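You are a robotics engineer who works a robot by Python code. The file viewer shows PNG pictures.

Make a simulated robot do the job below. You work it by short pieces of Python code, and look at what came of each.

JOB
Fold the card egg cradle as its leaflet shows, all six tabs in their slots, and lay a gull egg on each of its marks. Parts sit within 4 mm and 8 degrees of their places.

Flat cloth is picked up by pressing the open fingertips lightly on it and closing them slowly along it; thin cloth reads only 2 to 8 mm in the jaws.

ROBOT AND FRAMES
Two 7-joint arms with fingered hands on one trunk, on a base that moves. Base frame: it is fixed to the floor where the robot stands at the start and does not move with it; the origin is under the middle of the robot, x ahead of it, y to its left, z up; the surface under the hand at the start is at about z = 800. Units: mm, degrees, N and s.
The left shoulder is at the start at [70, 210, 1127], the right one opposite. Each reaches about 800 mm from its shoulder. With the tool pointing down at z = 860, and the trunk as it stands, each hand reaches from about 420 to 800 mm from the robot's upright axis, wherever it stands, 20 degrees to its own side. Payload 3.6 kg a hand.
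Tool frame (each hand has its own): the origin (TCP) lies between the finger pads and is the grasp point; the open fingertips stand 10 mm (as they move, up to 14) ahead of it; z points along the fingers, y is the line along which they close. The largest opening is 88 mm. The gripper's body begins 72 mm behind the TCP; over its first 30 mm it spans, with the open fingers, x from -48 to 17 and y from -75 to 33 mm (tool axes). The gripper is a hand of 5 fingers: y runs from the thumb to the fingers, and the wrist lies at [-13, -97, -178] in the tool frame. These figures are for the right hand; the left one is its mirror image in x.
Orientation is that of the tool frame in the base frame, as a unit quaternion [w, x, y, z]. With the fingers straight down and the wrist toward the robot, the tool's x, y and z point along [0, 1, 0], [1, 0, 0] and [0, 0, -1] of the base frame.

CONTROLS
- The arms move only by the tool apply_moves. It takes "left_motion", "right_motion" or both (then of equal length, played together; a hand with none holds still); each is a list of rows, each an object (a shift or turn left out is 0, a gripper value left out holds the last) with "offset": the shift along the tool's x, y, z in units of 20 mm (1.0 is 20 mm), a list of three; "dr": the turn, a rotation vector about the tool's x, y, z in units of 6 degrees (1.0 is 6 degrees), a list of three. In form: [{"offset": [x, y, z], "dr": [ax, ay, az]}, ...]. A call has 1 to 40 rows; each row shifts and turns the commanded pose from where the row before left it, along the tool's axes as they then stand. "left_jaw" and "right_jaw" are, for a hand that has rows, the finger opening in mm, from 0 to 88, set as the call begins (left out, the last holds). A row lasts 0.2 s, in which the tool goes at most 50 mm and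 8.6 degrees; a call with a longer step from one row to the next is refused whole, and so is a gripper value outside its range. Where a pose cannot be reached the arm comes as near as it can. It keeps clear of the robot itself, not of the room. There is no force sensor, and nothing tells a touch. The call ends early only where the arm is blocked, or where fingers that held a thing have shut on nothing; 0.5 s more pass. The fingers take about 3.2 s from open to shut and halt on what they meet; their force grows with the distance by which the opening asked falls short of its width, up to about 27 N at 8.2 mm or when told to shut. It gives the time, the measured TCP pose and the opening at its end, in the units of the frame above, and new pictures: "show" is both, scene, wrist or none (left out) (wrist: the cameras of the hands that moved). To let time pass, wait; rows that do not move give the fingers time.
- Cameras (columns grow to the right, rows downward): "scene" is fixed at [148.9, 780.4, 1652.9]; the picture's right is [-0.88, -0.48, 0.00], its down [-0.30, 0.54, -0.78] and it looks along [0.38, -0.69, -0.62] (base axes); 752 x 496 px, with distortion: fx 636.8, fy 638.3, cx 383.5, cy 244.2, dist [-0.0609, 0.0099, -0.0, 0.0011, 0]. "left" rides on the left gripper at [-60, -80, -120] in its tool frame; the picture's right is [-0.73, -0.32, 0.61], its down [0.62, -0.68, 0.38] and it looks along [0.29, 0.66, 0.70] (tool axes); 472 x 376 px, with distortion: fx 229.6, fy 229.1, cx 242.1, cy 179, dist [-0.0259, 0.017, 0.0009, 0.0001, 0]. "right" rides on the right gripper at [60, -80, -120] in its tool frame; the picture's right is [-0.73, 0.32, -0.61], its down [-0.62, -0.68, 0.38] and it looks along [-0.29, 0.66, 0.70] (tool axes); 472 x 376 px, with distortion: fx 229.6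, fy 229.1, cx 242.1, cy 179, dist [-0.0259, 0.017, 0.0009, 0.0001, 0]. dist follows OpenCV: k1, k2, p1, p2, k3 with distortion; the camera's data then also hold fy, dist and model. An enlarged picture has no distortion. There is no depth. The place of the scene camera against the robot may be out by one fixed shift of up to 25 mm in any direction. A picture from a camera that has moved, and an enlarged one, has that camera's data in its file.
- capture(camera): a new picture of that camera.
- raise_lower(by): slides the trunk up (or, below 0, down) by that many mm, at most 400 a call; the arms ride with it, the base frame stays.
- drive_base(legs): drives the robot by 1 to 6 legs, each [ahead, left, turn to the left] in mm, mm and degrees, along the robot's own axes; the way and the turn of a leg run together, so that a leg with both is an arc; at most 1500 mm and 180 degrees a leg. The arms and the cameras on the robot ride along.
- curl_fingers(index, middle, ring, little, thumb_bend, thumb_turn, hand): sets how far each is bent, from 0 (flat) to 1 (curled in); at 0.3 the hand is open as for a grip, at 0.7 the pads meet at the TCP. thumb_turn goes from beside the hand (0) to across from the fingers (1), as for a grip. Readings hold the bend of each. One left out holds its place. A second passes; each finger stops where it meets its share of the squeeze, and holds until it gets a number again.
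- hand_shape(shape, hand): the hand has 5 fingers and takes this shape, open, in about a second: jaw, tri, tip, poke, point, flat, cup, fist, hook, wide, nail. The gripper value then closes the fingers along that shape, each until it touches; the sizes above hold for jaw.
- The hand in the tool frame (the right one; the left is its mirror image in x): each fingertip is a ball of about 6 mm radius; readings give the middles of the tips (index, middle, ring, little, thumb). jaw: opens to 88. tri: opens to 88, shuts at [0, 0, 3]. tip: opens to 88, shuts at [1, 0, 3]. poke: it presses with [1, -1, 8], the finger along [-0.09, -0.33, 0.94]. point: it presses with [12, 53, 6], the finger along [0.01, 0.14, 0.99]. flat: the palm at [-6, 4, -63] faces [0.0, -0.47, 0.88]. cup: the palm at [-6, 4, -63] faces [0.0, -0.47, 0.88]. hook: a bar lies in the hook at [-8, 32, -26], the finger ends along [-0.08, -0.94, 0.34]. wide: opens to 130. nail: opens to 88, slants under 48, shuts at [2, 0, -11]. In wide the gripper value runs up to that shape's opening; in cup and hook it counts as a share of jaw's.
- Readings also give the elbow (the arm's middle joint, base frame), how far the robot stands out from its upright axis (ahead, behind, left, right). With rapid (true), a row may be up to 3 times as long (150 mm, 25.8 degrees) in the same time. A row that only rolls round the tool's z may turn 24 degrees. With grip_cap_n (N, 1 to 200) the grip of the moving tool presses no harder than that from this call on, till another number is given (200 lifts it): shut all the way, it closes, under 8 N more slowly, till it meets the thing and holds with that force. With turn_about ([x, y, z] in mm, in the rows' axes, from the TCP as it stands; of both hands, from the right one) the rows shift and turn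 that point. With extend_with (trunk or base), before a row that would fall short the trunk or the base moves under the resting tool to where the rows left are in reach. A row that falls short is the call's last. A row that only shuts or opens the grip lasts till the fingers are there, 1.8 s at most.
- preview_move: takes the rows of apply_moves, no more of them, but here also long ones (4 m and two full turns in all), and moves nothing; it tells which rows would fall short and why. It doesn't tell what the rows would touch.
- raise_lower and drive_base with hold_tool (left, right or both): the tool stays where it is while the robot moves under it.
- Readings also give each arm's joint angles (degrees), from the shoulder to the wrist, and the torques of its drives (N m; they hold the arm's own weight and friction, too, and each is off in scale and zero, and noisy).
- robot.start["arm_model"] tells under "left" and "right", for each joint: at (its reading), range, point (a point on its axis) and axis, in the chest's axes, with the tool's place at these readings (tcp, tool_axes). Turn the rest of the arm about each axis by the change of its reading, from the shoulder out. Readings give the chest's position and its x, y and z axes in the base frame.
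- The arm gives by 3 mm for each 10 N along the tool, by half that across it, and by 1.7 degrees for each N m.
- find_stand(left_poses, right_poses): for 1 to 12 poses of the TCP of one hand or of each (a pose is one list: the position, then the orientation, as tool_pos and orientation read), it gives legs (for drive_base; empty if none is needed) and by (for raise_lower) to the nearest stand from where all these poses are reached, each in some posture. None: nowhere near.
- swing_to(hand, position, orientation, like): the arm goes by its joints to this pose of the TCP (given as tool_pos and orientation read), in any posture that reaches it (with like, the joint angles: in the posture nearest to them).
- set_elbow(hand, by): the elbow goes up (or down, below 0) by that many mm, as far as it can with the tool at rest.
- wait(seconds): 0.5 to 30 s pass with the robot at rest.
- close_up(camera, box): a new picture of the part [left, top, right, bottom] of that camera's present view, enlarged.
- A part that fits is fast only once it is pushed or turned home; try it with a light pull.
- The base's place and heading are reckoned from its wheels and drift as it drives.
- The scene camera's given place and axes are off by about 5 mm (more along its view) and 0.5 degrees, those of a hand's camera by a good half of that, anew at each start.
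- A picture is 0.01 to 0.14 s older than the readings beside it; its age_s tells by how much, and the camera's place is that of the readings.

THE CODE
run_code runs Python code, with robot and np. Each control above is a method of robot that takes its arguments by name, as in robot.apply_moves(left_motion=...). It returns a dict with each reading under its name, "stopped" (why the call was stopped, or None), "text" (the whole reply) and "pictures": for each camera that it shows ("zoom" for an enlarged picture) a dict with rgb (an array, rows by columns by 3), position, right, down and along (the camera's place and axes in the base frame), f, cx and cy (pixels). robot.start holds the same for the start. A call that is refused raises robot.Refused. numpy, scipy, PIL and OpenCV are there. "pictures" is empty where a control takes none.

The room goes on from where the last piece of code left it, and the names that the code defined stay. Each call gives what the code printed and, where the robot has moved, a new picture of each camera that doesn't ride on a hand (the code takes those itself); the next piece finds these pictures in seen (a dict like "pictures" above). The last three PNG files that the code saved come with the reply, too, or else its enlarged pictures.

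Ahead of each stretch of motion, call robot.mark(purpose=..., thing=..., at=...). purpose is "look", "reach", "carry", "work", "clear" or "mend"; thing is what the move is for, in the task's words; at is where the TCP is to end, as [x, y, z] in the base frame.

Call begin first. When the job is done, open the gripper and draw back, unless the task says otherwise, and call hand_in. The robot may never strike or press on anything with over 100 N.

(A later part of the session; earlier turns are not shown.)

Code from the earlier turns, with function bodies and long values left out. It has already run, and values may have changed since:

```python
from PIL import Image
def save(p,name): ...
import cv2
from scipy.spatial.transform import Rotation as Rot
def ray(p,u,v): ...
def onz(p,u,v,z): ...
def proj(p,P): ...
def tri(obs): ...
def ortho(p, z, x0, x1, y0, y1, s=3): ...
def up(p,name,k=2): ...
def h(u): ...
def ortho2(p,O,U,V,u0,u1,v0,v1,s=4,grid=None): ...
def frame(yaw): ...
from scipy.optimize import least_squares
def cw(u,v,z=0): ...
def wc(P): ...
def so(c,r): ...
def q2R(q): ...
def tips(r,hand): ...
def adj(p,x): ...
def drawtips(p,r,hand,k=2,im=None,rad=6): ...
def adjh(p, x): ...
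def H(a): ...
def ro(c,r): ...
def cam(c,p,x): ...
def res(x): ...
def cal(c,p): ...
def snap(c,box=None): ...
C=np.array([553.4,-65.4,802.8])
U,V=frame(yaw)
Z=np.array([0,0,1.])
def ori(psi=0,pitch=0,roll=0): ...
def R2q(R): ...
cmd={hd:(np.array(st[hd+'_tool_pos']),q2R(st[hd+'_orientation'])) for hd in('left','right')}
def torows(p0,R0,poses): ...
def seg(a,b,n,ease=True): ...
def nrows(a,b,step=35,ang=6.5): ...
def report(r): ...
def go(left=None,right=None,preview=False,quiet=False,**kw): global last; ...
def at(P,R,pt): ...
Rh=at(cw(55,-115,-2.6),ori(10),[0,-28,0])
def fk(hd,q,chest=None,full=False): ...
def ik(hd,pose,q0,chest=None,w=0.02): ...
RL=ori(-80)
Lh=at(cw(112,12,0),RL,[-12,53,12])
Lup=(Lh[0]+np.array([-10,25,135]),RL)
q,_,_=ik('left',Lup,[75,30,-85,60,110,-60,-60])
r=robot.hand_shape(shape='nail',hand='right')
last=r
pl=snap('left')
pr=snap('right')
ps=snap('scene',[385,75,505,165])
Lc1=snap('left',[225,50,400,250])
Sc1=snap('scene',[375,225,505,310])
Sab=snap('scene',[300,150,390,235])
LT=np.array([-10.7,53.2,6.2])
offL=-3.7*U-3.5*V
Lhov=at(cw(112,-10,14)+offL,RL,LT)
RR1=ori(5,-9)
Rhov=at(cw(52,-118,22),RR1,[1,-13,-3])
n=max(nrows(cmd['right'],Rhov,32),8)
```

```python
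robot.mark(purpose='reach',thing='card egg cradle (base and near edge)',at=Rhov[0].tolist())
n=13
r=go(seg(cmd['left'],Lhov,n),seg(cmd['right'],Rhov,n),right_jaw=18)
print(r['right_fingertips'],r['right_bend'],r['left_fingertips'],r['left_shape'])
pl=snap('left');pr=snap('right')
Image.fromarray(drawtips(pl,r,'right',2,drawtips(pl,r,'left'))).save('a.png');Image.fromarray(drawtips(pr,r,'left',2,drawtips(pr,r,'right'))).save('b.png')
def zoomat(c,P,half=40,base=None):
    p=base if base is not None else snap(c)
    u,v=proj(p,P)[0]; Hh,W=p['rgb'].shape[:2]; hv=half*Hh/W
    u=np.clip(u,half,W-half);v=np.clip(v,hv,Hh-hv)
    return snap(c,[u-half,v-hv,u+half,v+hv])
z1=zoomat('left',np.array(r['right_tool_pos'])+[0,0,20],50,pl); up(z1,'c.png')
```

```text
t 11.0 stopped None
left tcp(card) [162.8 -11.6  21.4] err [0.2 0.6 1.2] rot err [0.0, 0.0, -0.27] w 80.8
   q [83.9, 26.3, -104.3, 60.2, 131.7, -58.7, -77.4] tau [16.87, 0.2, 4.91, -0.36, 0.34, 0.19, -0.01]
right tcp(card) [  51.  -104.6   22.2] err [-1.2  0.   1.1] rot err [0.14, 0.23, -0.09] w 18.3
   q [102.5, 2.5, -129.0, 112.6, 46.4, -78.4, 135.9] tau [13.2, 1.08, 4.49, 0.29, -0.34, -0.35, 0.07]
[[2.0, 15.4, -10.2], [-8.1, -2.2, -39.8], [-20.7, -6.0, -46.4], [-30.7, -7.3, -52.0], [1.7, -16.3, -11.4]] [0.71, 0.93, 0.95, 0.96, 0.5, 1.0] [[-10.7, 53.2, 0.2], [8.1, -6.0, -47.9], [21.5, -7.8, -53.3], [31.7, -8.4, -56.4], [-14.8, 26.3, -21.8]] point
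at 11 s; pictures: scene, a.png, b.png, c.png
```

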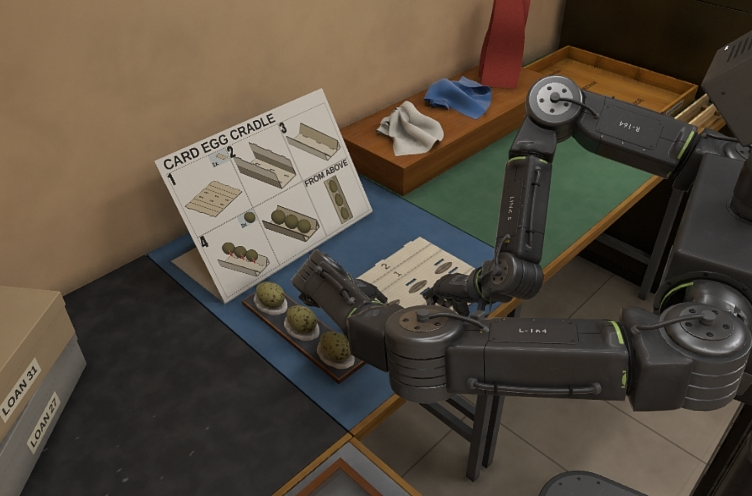

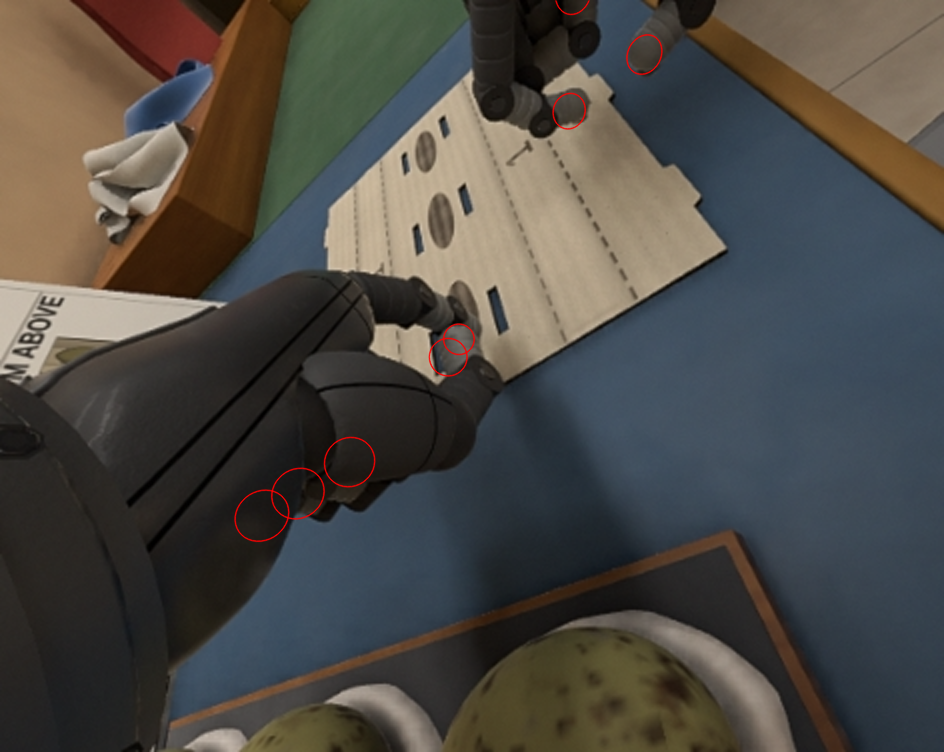

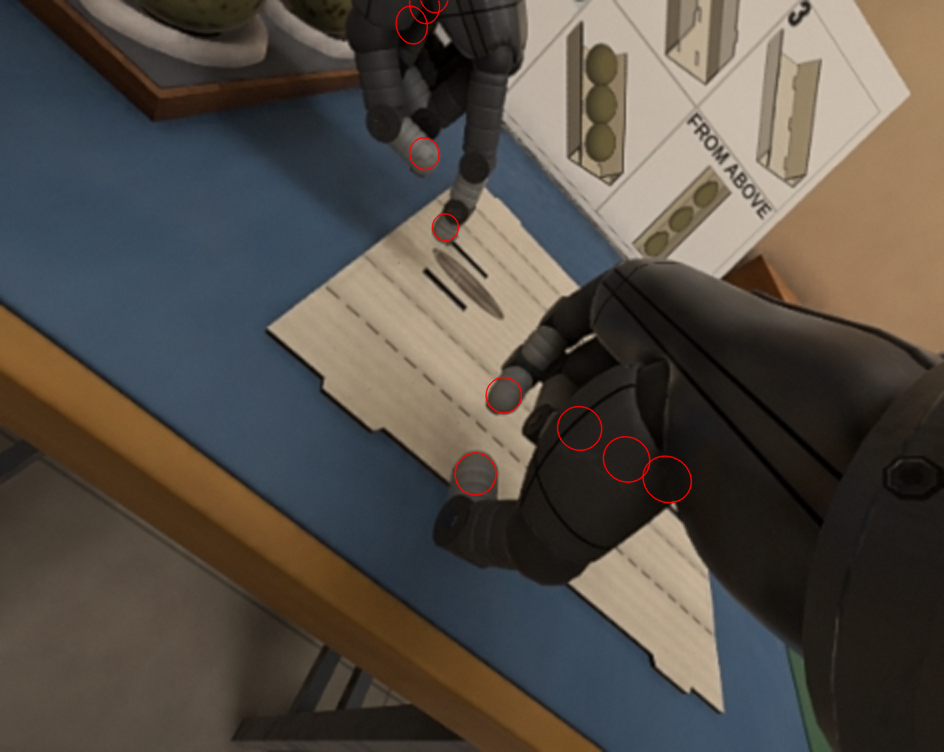

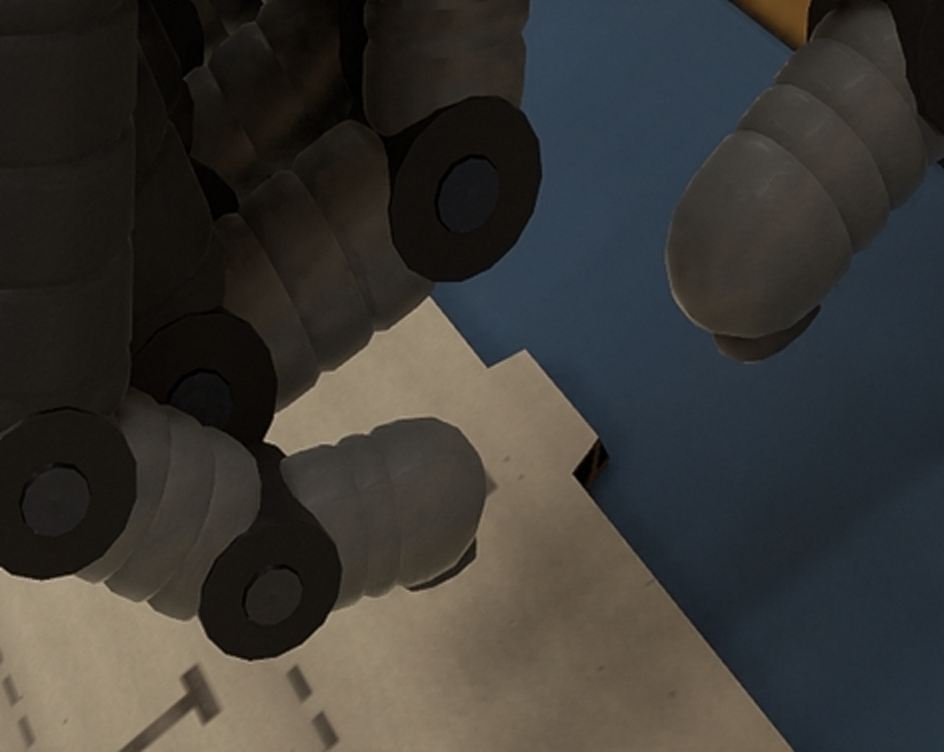

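```python
from scipy.ndimage import map_coordinates, gaussian_filter
HL=125.2; TH=2.6
def flat_edges():
    E=[]
    for sg in(1,-1):
        for uc in(-88,0,88):
            E+=[((uc-12,sg*16.1,0),(uc+12,sg*16.1,0)),((uc-12,sg*22.1,0),(uc+12,sg*22.1,0))]
            E+=[((uc-14,sg*17,0),(uc-14,sg*21,0)),((uc+14,sg*17,0),(uc+14,sg*21,0))]
    return E
def sample(E,step=2.5):
    P=[];T=[]
    for a,b in E:
        a=np.array(a,float);b=np.array(b,float);n=max(2,int(np.linalg.norm(b-a)/step))
        for t in np.linspace(0,1,n): P.append(a+(b-a)*t);T.append((b-a)/np.linalg.norm(b-a))
    return np.array(P),np.array(T)
def place(Pc,x):
    R=Rot.from_rotvec(np.radians([0,0,x[3]]))
    W=Pc[:,0:1]*U+Pc[:,1:2]*V+Pc[:,2:3]*Z
    return C+R.apply(W)+x[0]*U+x[1]*V+x[2]*Z
def edgefit(pics,fun,x0,prior,rng=(10,6,3),thr=4,show=None):
    x=np.array(x0,float);x0=x.copy();prior=np.array(prior,float)
    G=[gaussian_filter(p['rgb'][...,0].astype(float),0.7) for p in pics]
    for w in rng:
        data=[]
        P,P2=fun(x)
        for p,g in zip(pics,G):
            a=proj(p,P);t=proj(p,P2)-a;t/=np.linalg.norm(t,axis=1)[:,None];nn=np.stack([-t[:,1],t[:,0]],1)
            s=np.arange(-w,w+.01,0.25);Q=a[:,None]+s[None,:,None]*nn[:,None]
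            I=map_coordinates(g,[Q[...,1],Q[...,0]],order=1,mode='nearest');D=np.abs(gaussian_filter(I,(0,2),order=(0,1),mode='nearest'))*4
            k=D.argmax(1);ok=(D.max(1)>thr)&(k>0)&(k<len(s)-1)&(a[:,0]>3)&(a[:,1]>3)&(a[:,0]<g.shape[1]-4)&(a[:,1]<g.shape[0]-4)
            data.append((p,ok,Q[np.arange(len(k)),k],nn))
        def f(x):
            P,_=fun(x)
            return np.concatenate([((proj(p,P)-q)*nn).sum(1)[ok] for p,ok,q,nn in data]+[(x-x0)/prior*0.5])
        s_=least_squares(f,x,loss='cauchy',f_scale=max(0.5,w/5));x=s_.x
    if show:
        ims=[]
        for p,ok,q,nn in data:
            im=cv2.resize(p['rgb'],None,fx=2,fy=2,interpolation=cv2.INTER_CUBIC)
            for u,v in proj(p,fun(x)[0]):
                if abs(u)<3000 and abs(v)<3000: cv2.circle(im,(int(round(u*2+.5)),int(round(v*2+.5))),1,(255,0,0),-1)
            ims.append(im)
        for im,nm in zip(ims,show): Image.fromarray(im).save(nm)
    return x,float(np.median(np.abs(s_.fun))),len(s_.fun)
E=flat_edges()+[((HL,-105,0),(HL,105,0)),((-HL,-105,0),(-HL,105,0))]
for sg in(1,-1):
    for a,b in((-123,-103),(-73,-15),(15,73),(103,123)): E.append(((a,sg*107,0),(b,sg*107,0)))
Pc,Tc=sample(E)
fun=lambda x:(place(Pc,x),place(Pc+Tc,x))
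zl=snap('left',[155,20,375,200]); zr=snap('right',[120,85,375,365])
print(edgefit([zl],fun,[-3.5,-3.5,0,0],[10,10,10,5],show=['a.png']))
print(edgefit([zr],fun,[0,0,0,0],[10,10,10,5],show=['b.png']))
z2=zoomat('right',(tips(last,'left')[4]+tips(last,'left')[0])/2,38,pr); up(z2,'c.png')
```

```text
(array([-4.9, -2.5, -2.7, -0.2]), 0.2598735546287592, 311)
(array([-0. , -0.1,  0.4, -0.1]), 0.21492289653063312, 253)
at 11 s; pictures: a.png, b.png, c.png
```

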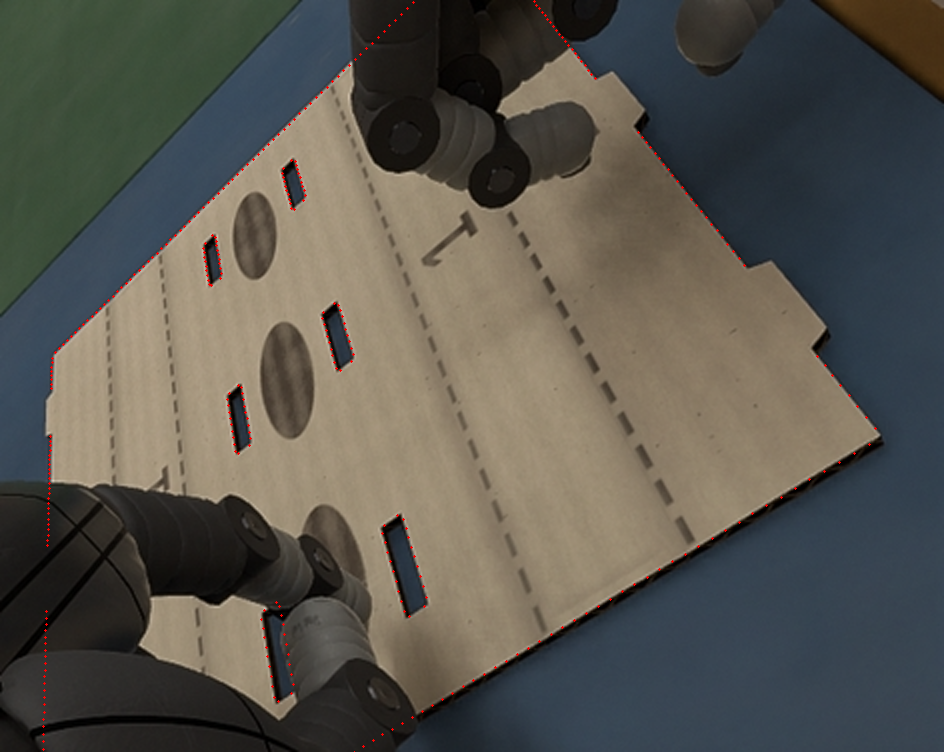

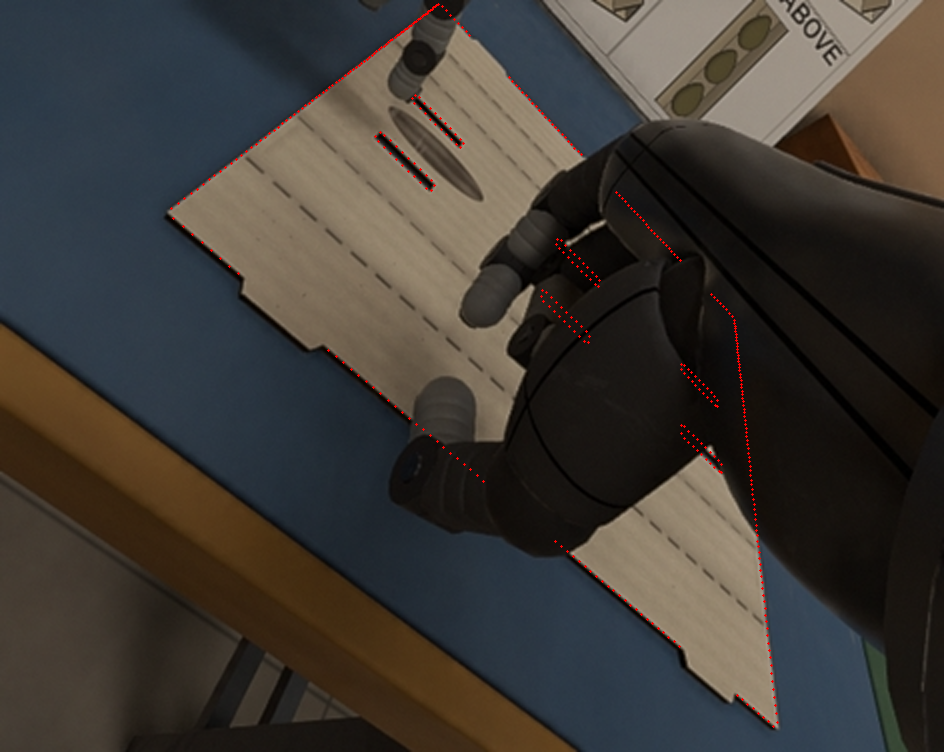

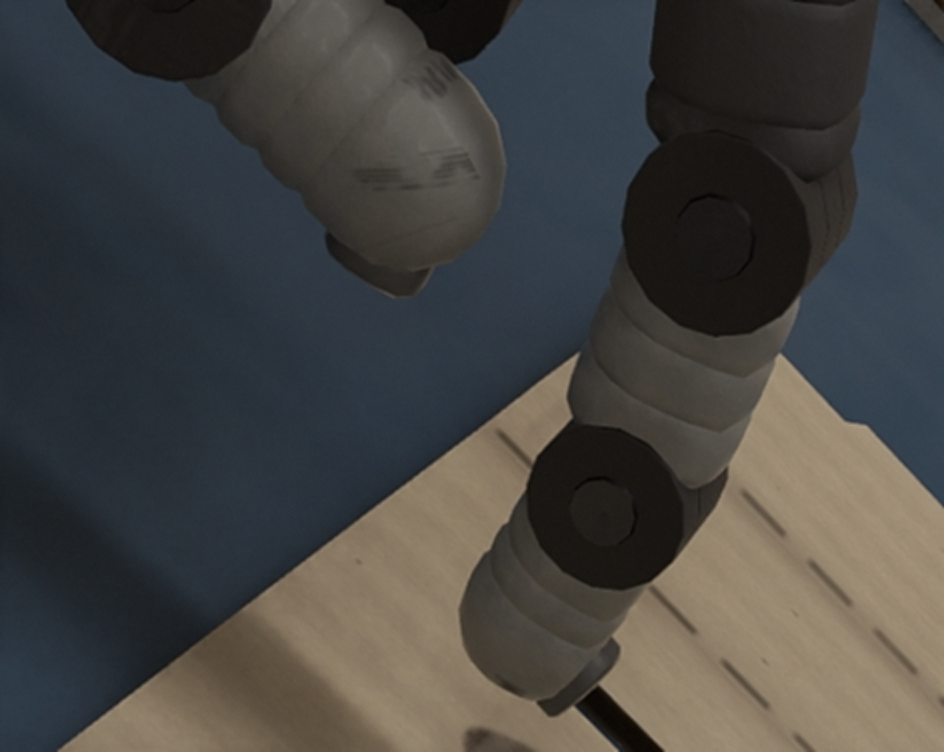

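```python
offL=-4.9*U-2.5*V-2.7*Z
def shiftcam(p,d):
    q=dict(p);q['position']=np.array(p['position'])+d;return q
def onplane(p,u,v,P0,n):
    o,d=ray(p,u,v);return o+d*((P0-o)@n)/(d@n)
Rm=q2R(last['right_orientation']);Pm=np.array(last['right_tool_pos'])
for nm,uv,xx in(('DIP',(273,595),9),('PIP',(56,500),10),('idx',(418,503),2),('thumb',(762,240),1.7),('tnail',(735,355),1.7),('inail',(472,552),4)):
    print(nm,Rm.inv().apply(onplane(shiftcam(z1,-offL),*H(uv),Pm+Rm.apply([xx,0,0]),Rm.apply([1,0,0]))-Pm))
TT=np.array([1.7,-16.3,-11.4]); TI=np.array([2.0,15.4,-10.2])
RR1=ori(8,-11)
Lp=at(cw(112,-10,-5)+offL,RL,LT)
Rd=at(cw(52,-117,4.6),RR1,TT)
go(seg(cmd['left'],Lp,5),seg(cmd['right'],Rd,5),preview=True)
```

```text
DIP [  9.   29.2 -14.6]
PIP [ 10.   40.8 -31.9]
idx [ 2.  14.8 -9.8]
thumb [  1.7 -16.6 -11.1]
tnail [  1.7 -12.6  -4.1]
inail [ 4.  12.6 -4.4]
every row is in reach
left fingertips at the last pose, as now bent (base frame): [[569.0, 41.0, 801.0], [594.0, 99.0, 849.0], [607.0, 99.0, 854.0], [617.0, 98.0, 857.0], [568.0, 69.0, 823.0]]
right fingertips at the last pose, as now bent (base frame): [[484.0, 12.0, 813.0], [459.0, 5.0, 839.0], [454.0, -8.0, 844.0], [450.0, -17.0, 850.0], [453.0, 15.0, 809.0]]
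at 11 s; pictures: scene
```

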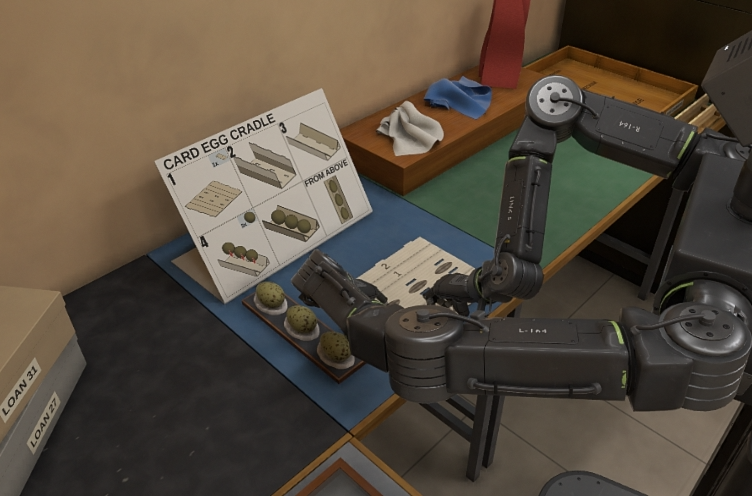

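```python
z3=snap('left',[295,0,375,64]); up(z3,'a.png')
z4=snap('right',[200,180,290,290]); up(z4,'b.png')
P,e=tri([(shiftcam(pl,-offL),*H((695,10))),(pr,*H((453,521)))]);print(Rm.inv().apply(P-Pm),e)
print(Rm.inv().apply(pl['position']-Pm))
z5=snap('scene',[400,255,500,320]); save(z5,'c.png')
```

```text
[  4.7 -34.  -15.4] [0.0015303955425098993, 0.001530395542569293]
[ 171.9   49.3 -109.2]
at 11 s; pictures: a.png, b.png, c.png
```

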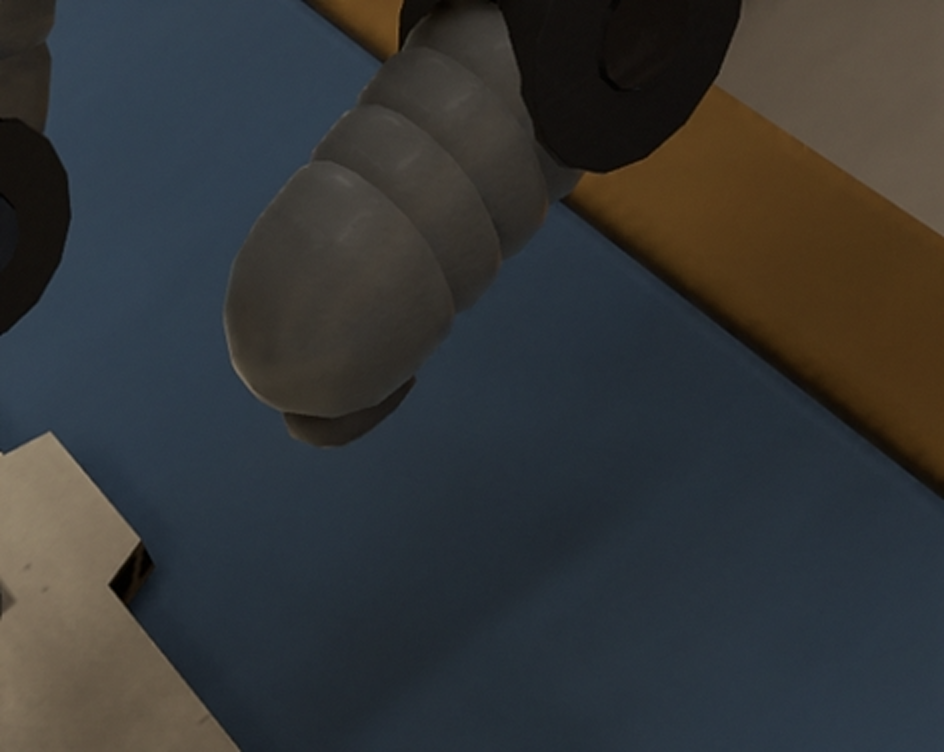

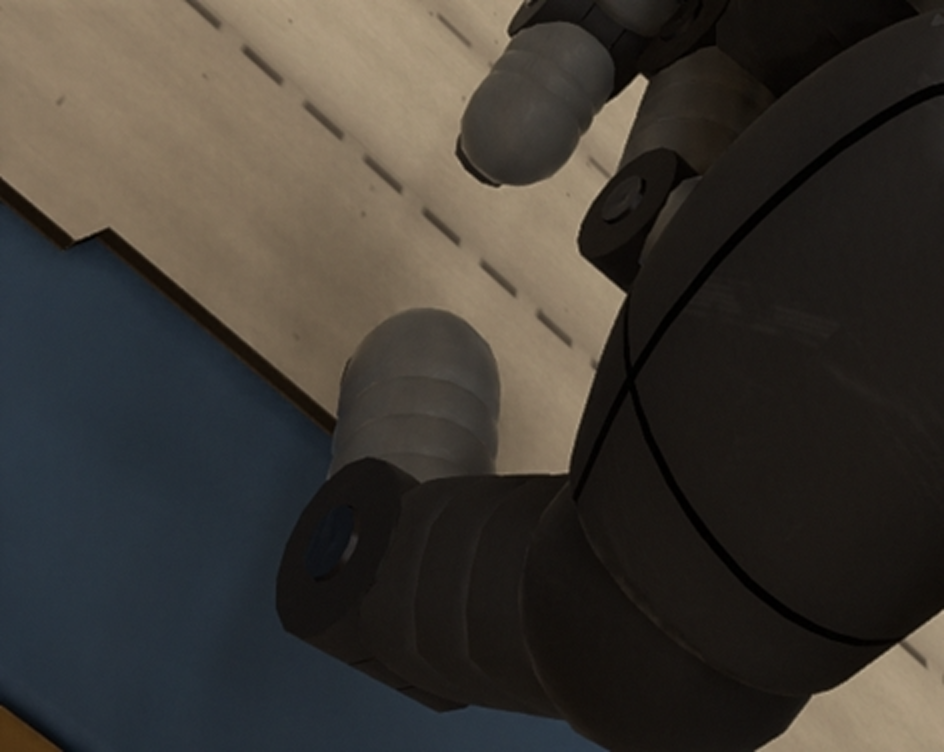

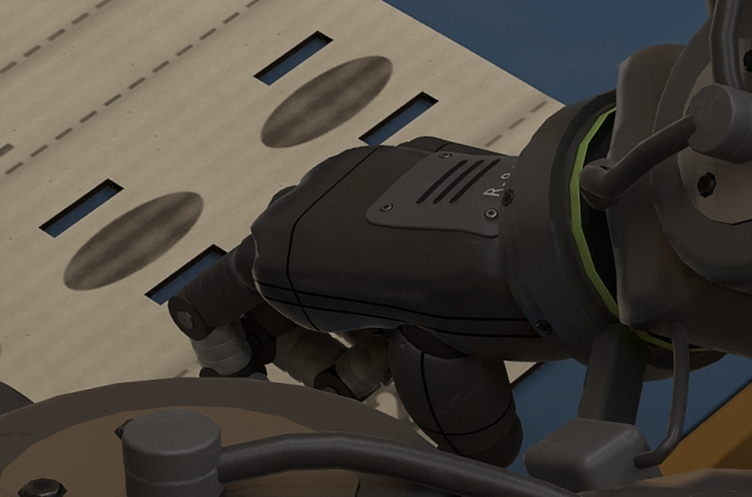

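```python
RR1=ori(4,1)
Rd=at(cw(60,-117,4.4),RR1,TT)
robot.mark(purpose='reach',thing='card egg cradle (base and near edge)',at=Rd[0].tolist())
r=robot.curl_fingers(index=0.93,hand='right'); print(r['right_fingertips'],r['right_bend']); last=r
if np.linalg.norm(np.array(r['right_fingertips'][4])-TT)<1.5:
    r=go(seg(cmd['left'],Lp,5),seg(cmd['right'],Rd,5))
    print(r['right_fingertips'],r['left_fingertips'])
    print(wc(tips(r,'right')[4]),wc(tips(r,'left')[0]-offL))
pl=snap('left');pr=snap('right')
z1=zoomat('left',tips(last,'right')[4]+offL,35,pl); up(z1,'a.png')
z2=zoomat('right',tips(last,'left')[0]-offL,35,pr); up(z2,'b.png')
```

```text
[[4.7, -9.5, -34.4], [-8.1, -2.2, -39.8], [-20.7, -6.0, -46.4], [-30.7, -7.3, -52.0], [1.7, -16.3, -11.4]] [0.91, 0.93, 0.95, 0.96, 0.5, 1.0]
t 13.8 stopped None
left tcp(card) [161.1 -11.2   3.5] err [-0.3 -0.   5. ] rot err [-1.03, 0.05, -0.39] w 80.8
   q [81.0, 25.1, -103.0, 57.0, 131.8, -58.6, -79.9] tau [11.01, -1.55, 2.43, 0.55, -0.16, -0.11, -0.16]
right tcp(card) [  59.1 -101.6   -6.8] err [-0.3 -0.7  0.5] rot err [-0.12, -0.17, 0.09] w 12.2
   q [98.8, 3.6, -127.9, 104.5, 53.4, -69.7, 127.7] tau [13.63, 0.89, 4.67, 0.59, -0.31, -0.17, 0.13]
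[[3.7, -11.0, -38.2], [-8.1, -2.2, -39.8], [-20.7, -6.0, -46.4], [-30.7, -7.3, -52.0], [1.7, -16.3, -11.4]] [[-11.5, 53.2, -0.7], [8.1, -6.0, -47.9], [21.5, -7.8, -53.3], [31.7, -8.4, -56.4], [-14.8, 26.3, -21.8]]
[  59.8 -117.8    4.8] [111.6 -10.5   7.8]
at 14 s; pictures: scene, a.png, b.png
```

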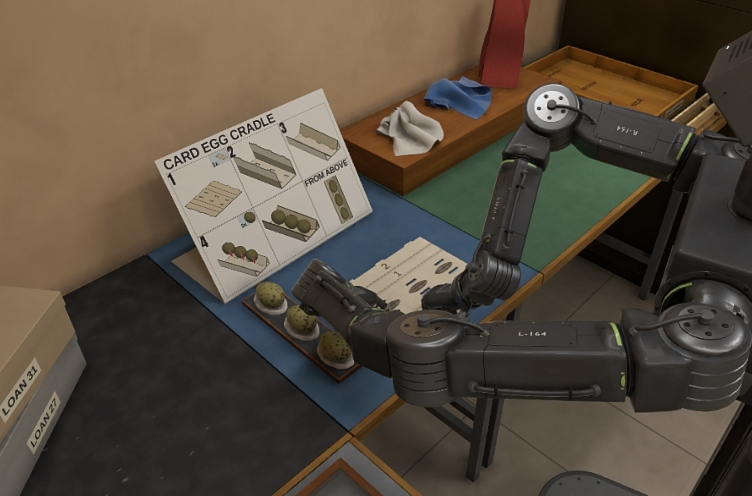

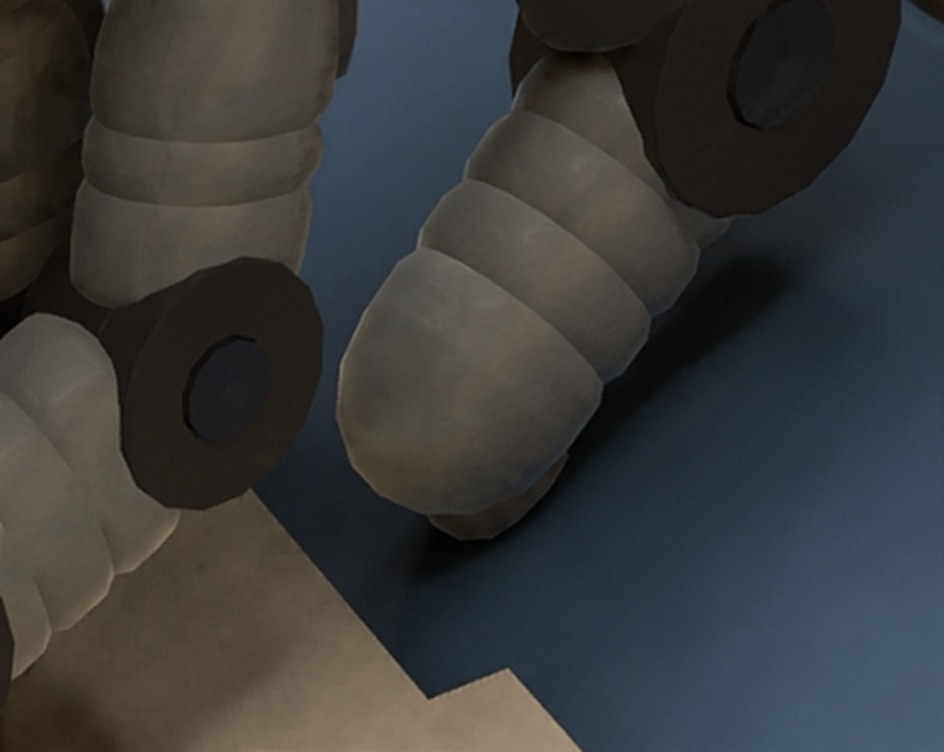

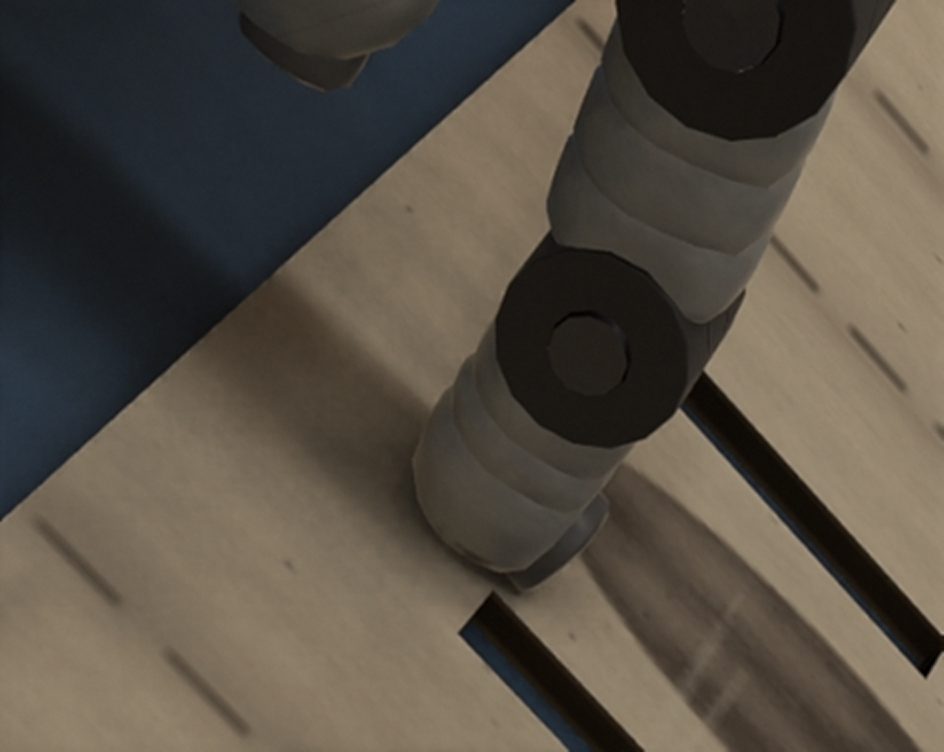

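```python
Rd2=at(cw(60,-114,2.8),RR1,TT)
r=go(right=seg(cmd['right'],Rd2,2))
print(r['right_fingertips'][4],wc(tips(r,'right')[4]))
pl=snap('left')
z1=zoomat('left',tips(last,'right')[4]+offL,35,pl); up(z1,'a.png')
```

```text
t 14.7 stopped None
left tcp(card) [160.9 -11.    3.5] err [-0.5  0.2  5. ] rot err [-1.03, 0.05, -0.39] w 0.0
   q [81.0, 25.1, -103.0, 57.0, 131.9, -58.5, -79.9] tau [11.63, -1.92, 2.07, 0.84, -0.28, -0.2, -0.13]
right tcp(card) [ 58.9 -99.1  -7.9] err [-0.6 -1.3  1. ] rot err [-0.05, -0.26, 0.09] w 12.1
   q [98.6, 3.7, -128.0, 104.0, 53.4, -69.4, 127.3] tau [13.53, 0.93, 4.45, -0.1, -0.33, -0.28, 0.08]
[1.7, -16.3, -11.4] [  59.5 -115.3    3.8]
at 15 s; pictures: scene, a.png
```

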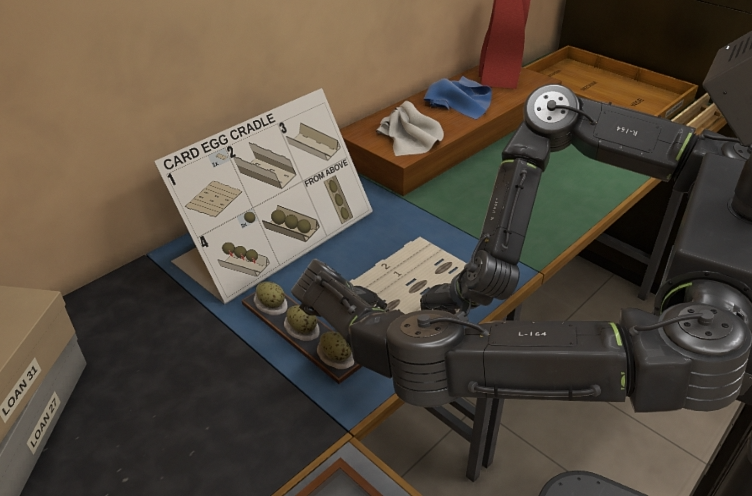

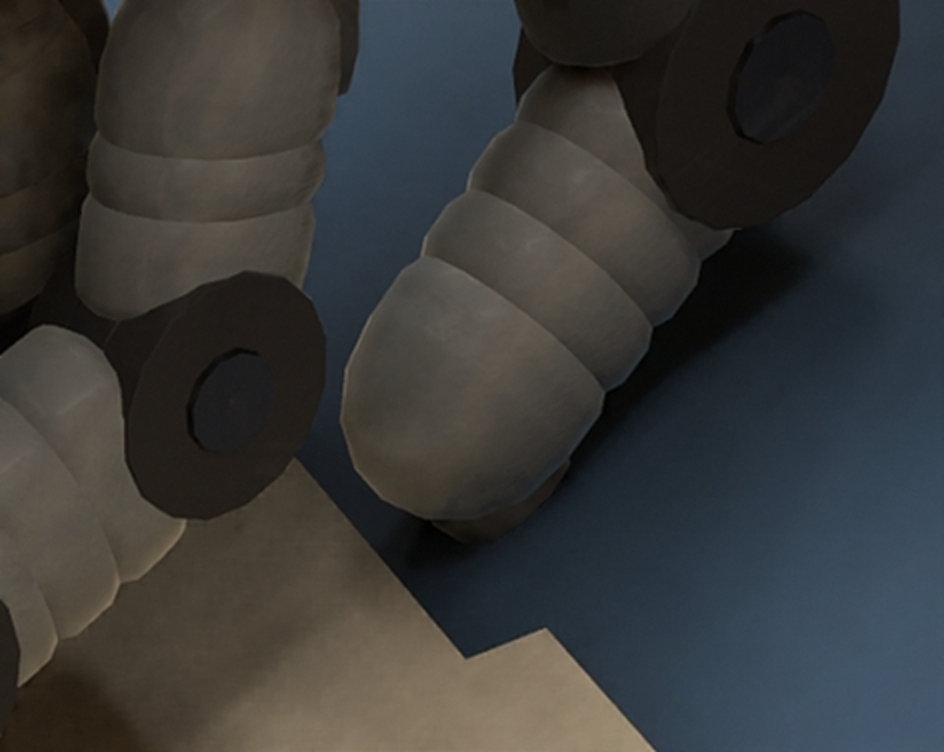

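```python
Rd3=at(cw(60,-107.5,1.8),RR1,TT)
robot.mark(purpose='work',thing='near side of the card: fold it up along crease 1',at=cw(60,-15,62).tolist())
r=go(right=[at(cw(60,-113,1.8),RR1,TT),at(cw(60,-110,1.8),RR1,TT),Rd3])
print(r['right_fingertips'][4],wc(tips(r,'right')[4]))
pl=snap('left')
z1=zoomat('left',tips(last,'right')[4]+offL,35,pl); up(z1,'a.png')
zl=snap('left',[155,20,375,200])
print(edgefit([zl],fun,[-4.9,-2.5,-2.7,0],[10,10,10,5],show=['b.png']))
z2=snap('right',[130,150,280,290]); up(z2,'c.png')
```

```text
t 15.7 stopped None
left tcp(card) [161.5 -10.7   2.5] err [0.2 0.5 4. ] rot err [-1.03, 0.05, -0.5] w 0.0
   q [80.9, 25.0, -103.0, 56.9, 131.9, -58.5, -79.8] tau [11.23, -1.53, 1.87, 0.42, -0.35, -0.48, -0.16]
right tcp(card) [ 59.5 -93.1  -7.6] err [ 0.  -1.8  2.3] rot err [-0.12, -0.17, 0.09] w 12.2
   q [98.5, 4.0, -128.0, 103.1, 53.5, -68.8, 126.3] tau [13.6, 2.38, 2.7, -1.98, -0.61, -0.65, 0.1]
[2.0, -16.3, -11.8] [  60.4 -109.4    4.4]
(array([-3.1, -0.1, -0.2, -0.1]), 0.25083191603515165, 267)
at 16 s; pictures: scene, a.png, b.png, c.png
```

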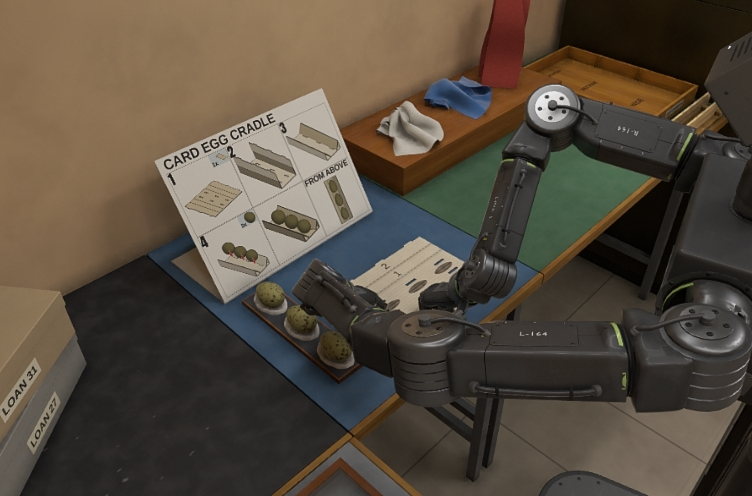

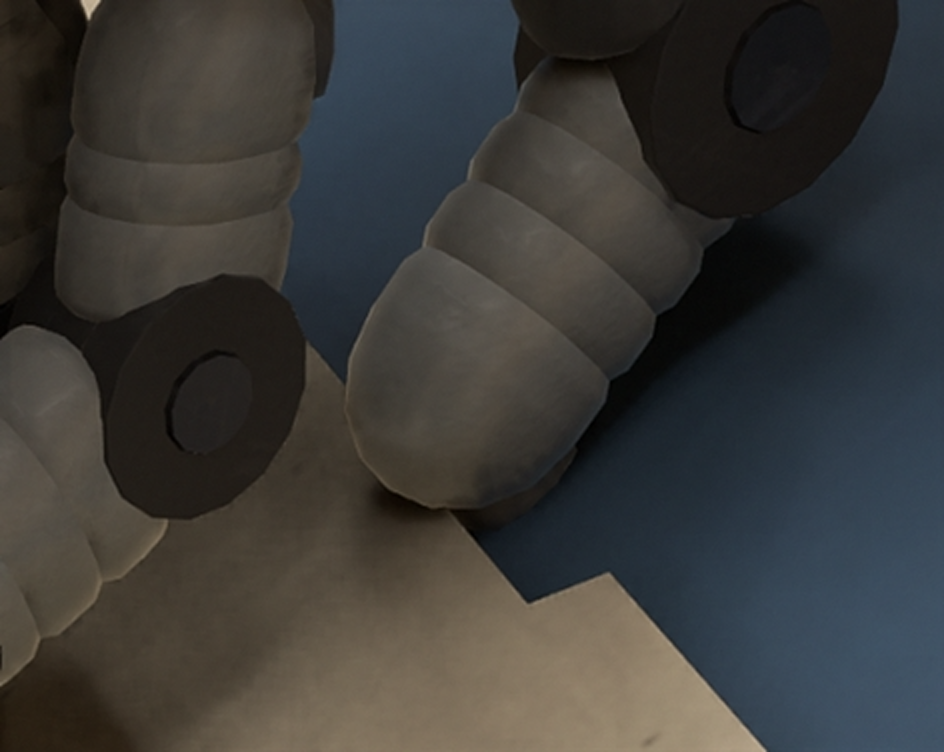

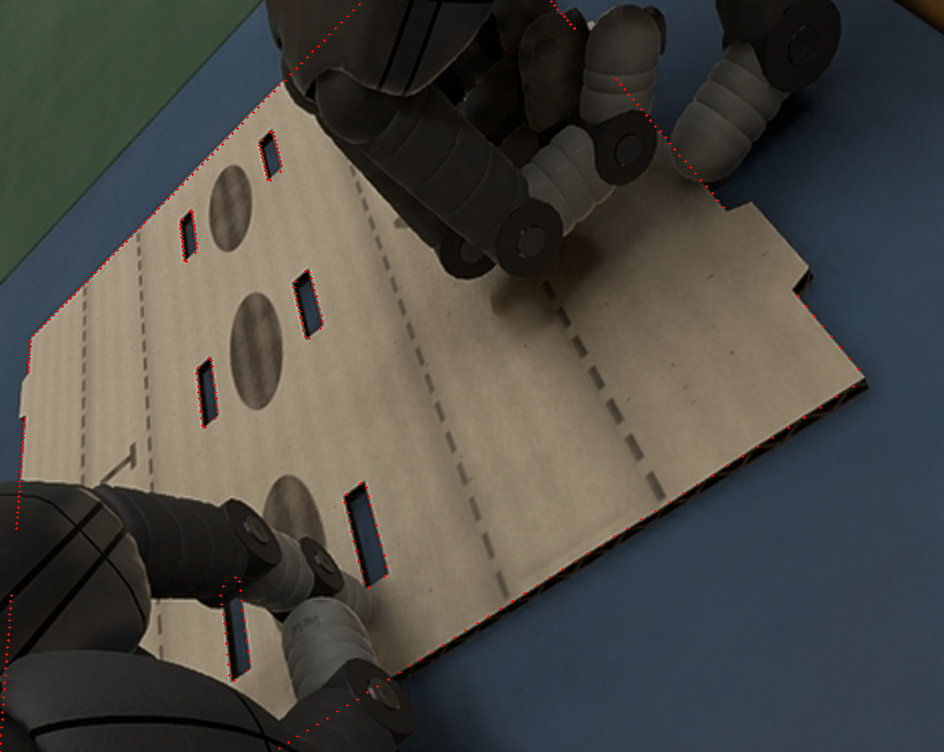

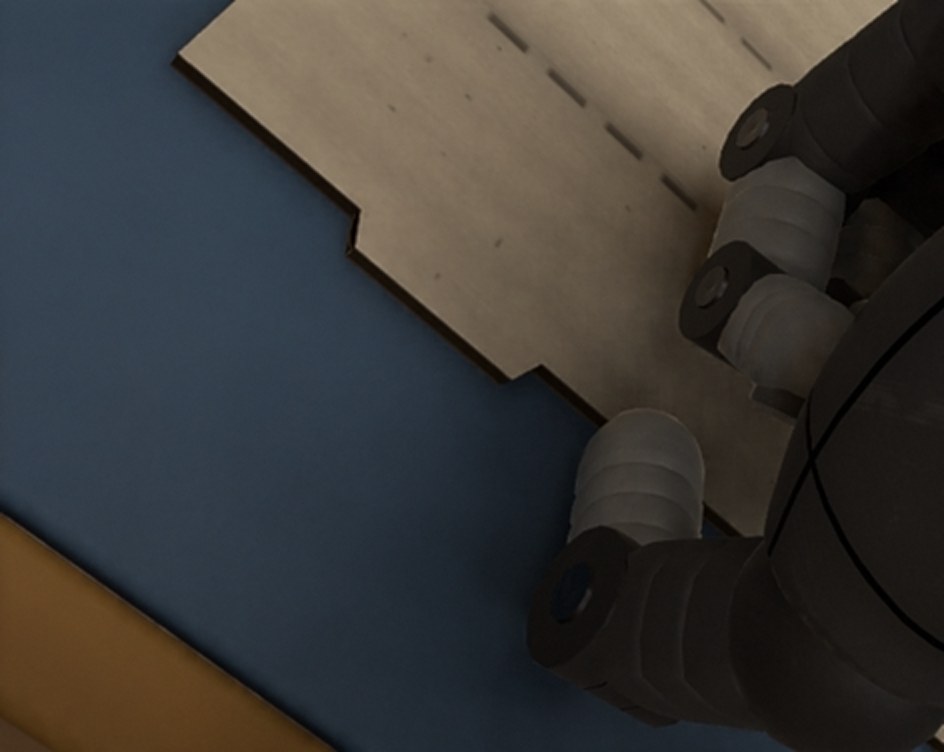

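```python
def force(hd,r,r0,pt):
    P,T,pts,axs=fk(hd,r[hd+'_joint angles'],None,True)
    J=np.cross(axs,(P+T@pt-pts)/1000)
    d=np.array(r[hd+'_joint torques'])-np.array(r0)
    F=np.linalg.lstsq(J,d,rcond=None)[0]
    return np.array([F@U,F@V,F[2]])
tau0=[13.6,0.9,4.6,0.4,-0.31,-0.2,0.1]
print('force',force('right',last,tau0,TT))
r=go(right=[at(cw(60,v,z),RR1,TT) for v,z in((-107.3,4),(-106.8,7),(-106,10.5),(-104.8,14))])
print(r['right_fingertips'][4],wc(tips(r,'right')[4]),'force',force('right',last,tau0,TT))
pl=snap('left')
z1=zoomat('left',tips(last,'right')[4]+offL,35,pl); up(z1,'a.png')
zl=snap('left',[155,20,375,200]); up(zl,'b.png')
z2=snap('right',[130,150,280,290]); up(z2,'c.png')
```

```text
force [ 1.   6.7 -5.7]
t 17.0 stopped None
left tcp(card) [161.1  -9.9   2.1] err [-0.2  1.3  3.6] rot err [-1.03, 0.05, -0.5] w 80.8
   q [81.0, 25.1, -103.0, 57.1, 131.9, -58.4, -79.7] tau [11.81, -0.23, 1.65, 0.8, -0.5, -0.45, -0.19]
right tcp(card) [ 59.2 -87.2   2.6] err [-0.2  1.4  0.3] rot err [-0.05, -0.26, 0.09] w 12.2
   q [99.8, 4.9, -127.1, 103.6, 54.6, -69.0, 125.0] tau [14.69, 1.02, 4.63, 0.02, -0.27, -0.23, 0.05]
[2.0, -15.7, -11.1] [  60.2 -102.8   14. ] force [-0.4  0.6  1.9]
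at 17 s; pictures: scene, a.png, b.png, c.png
```

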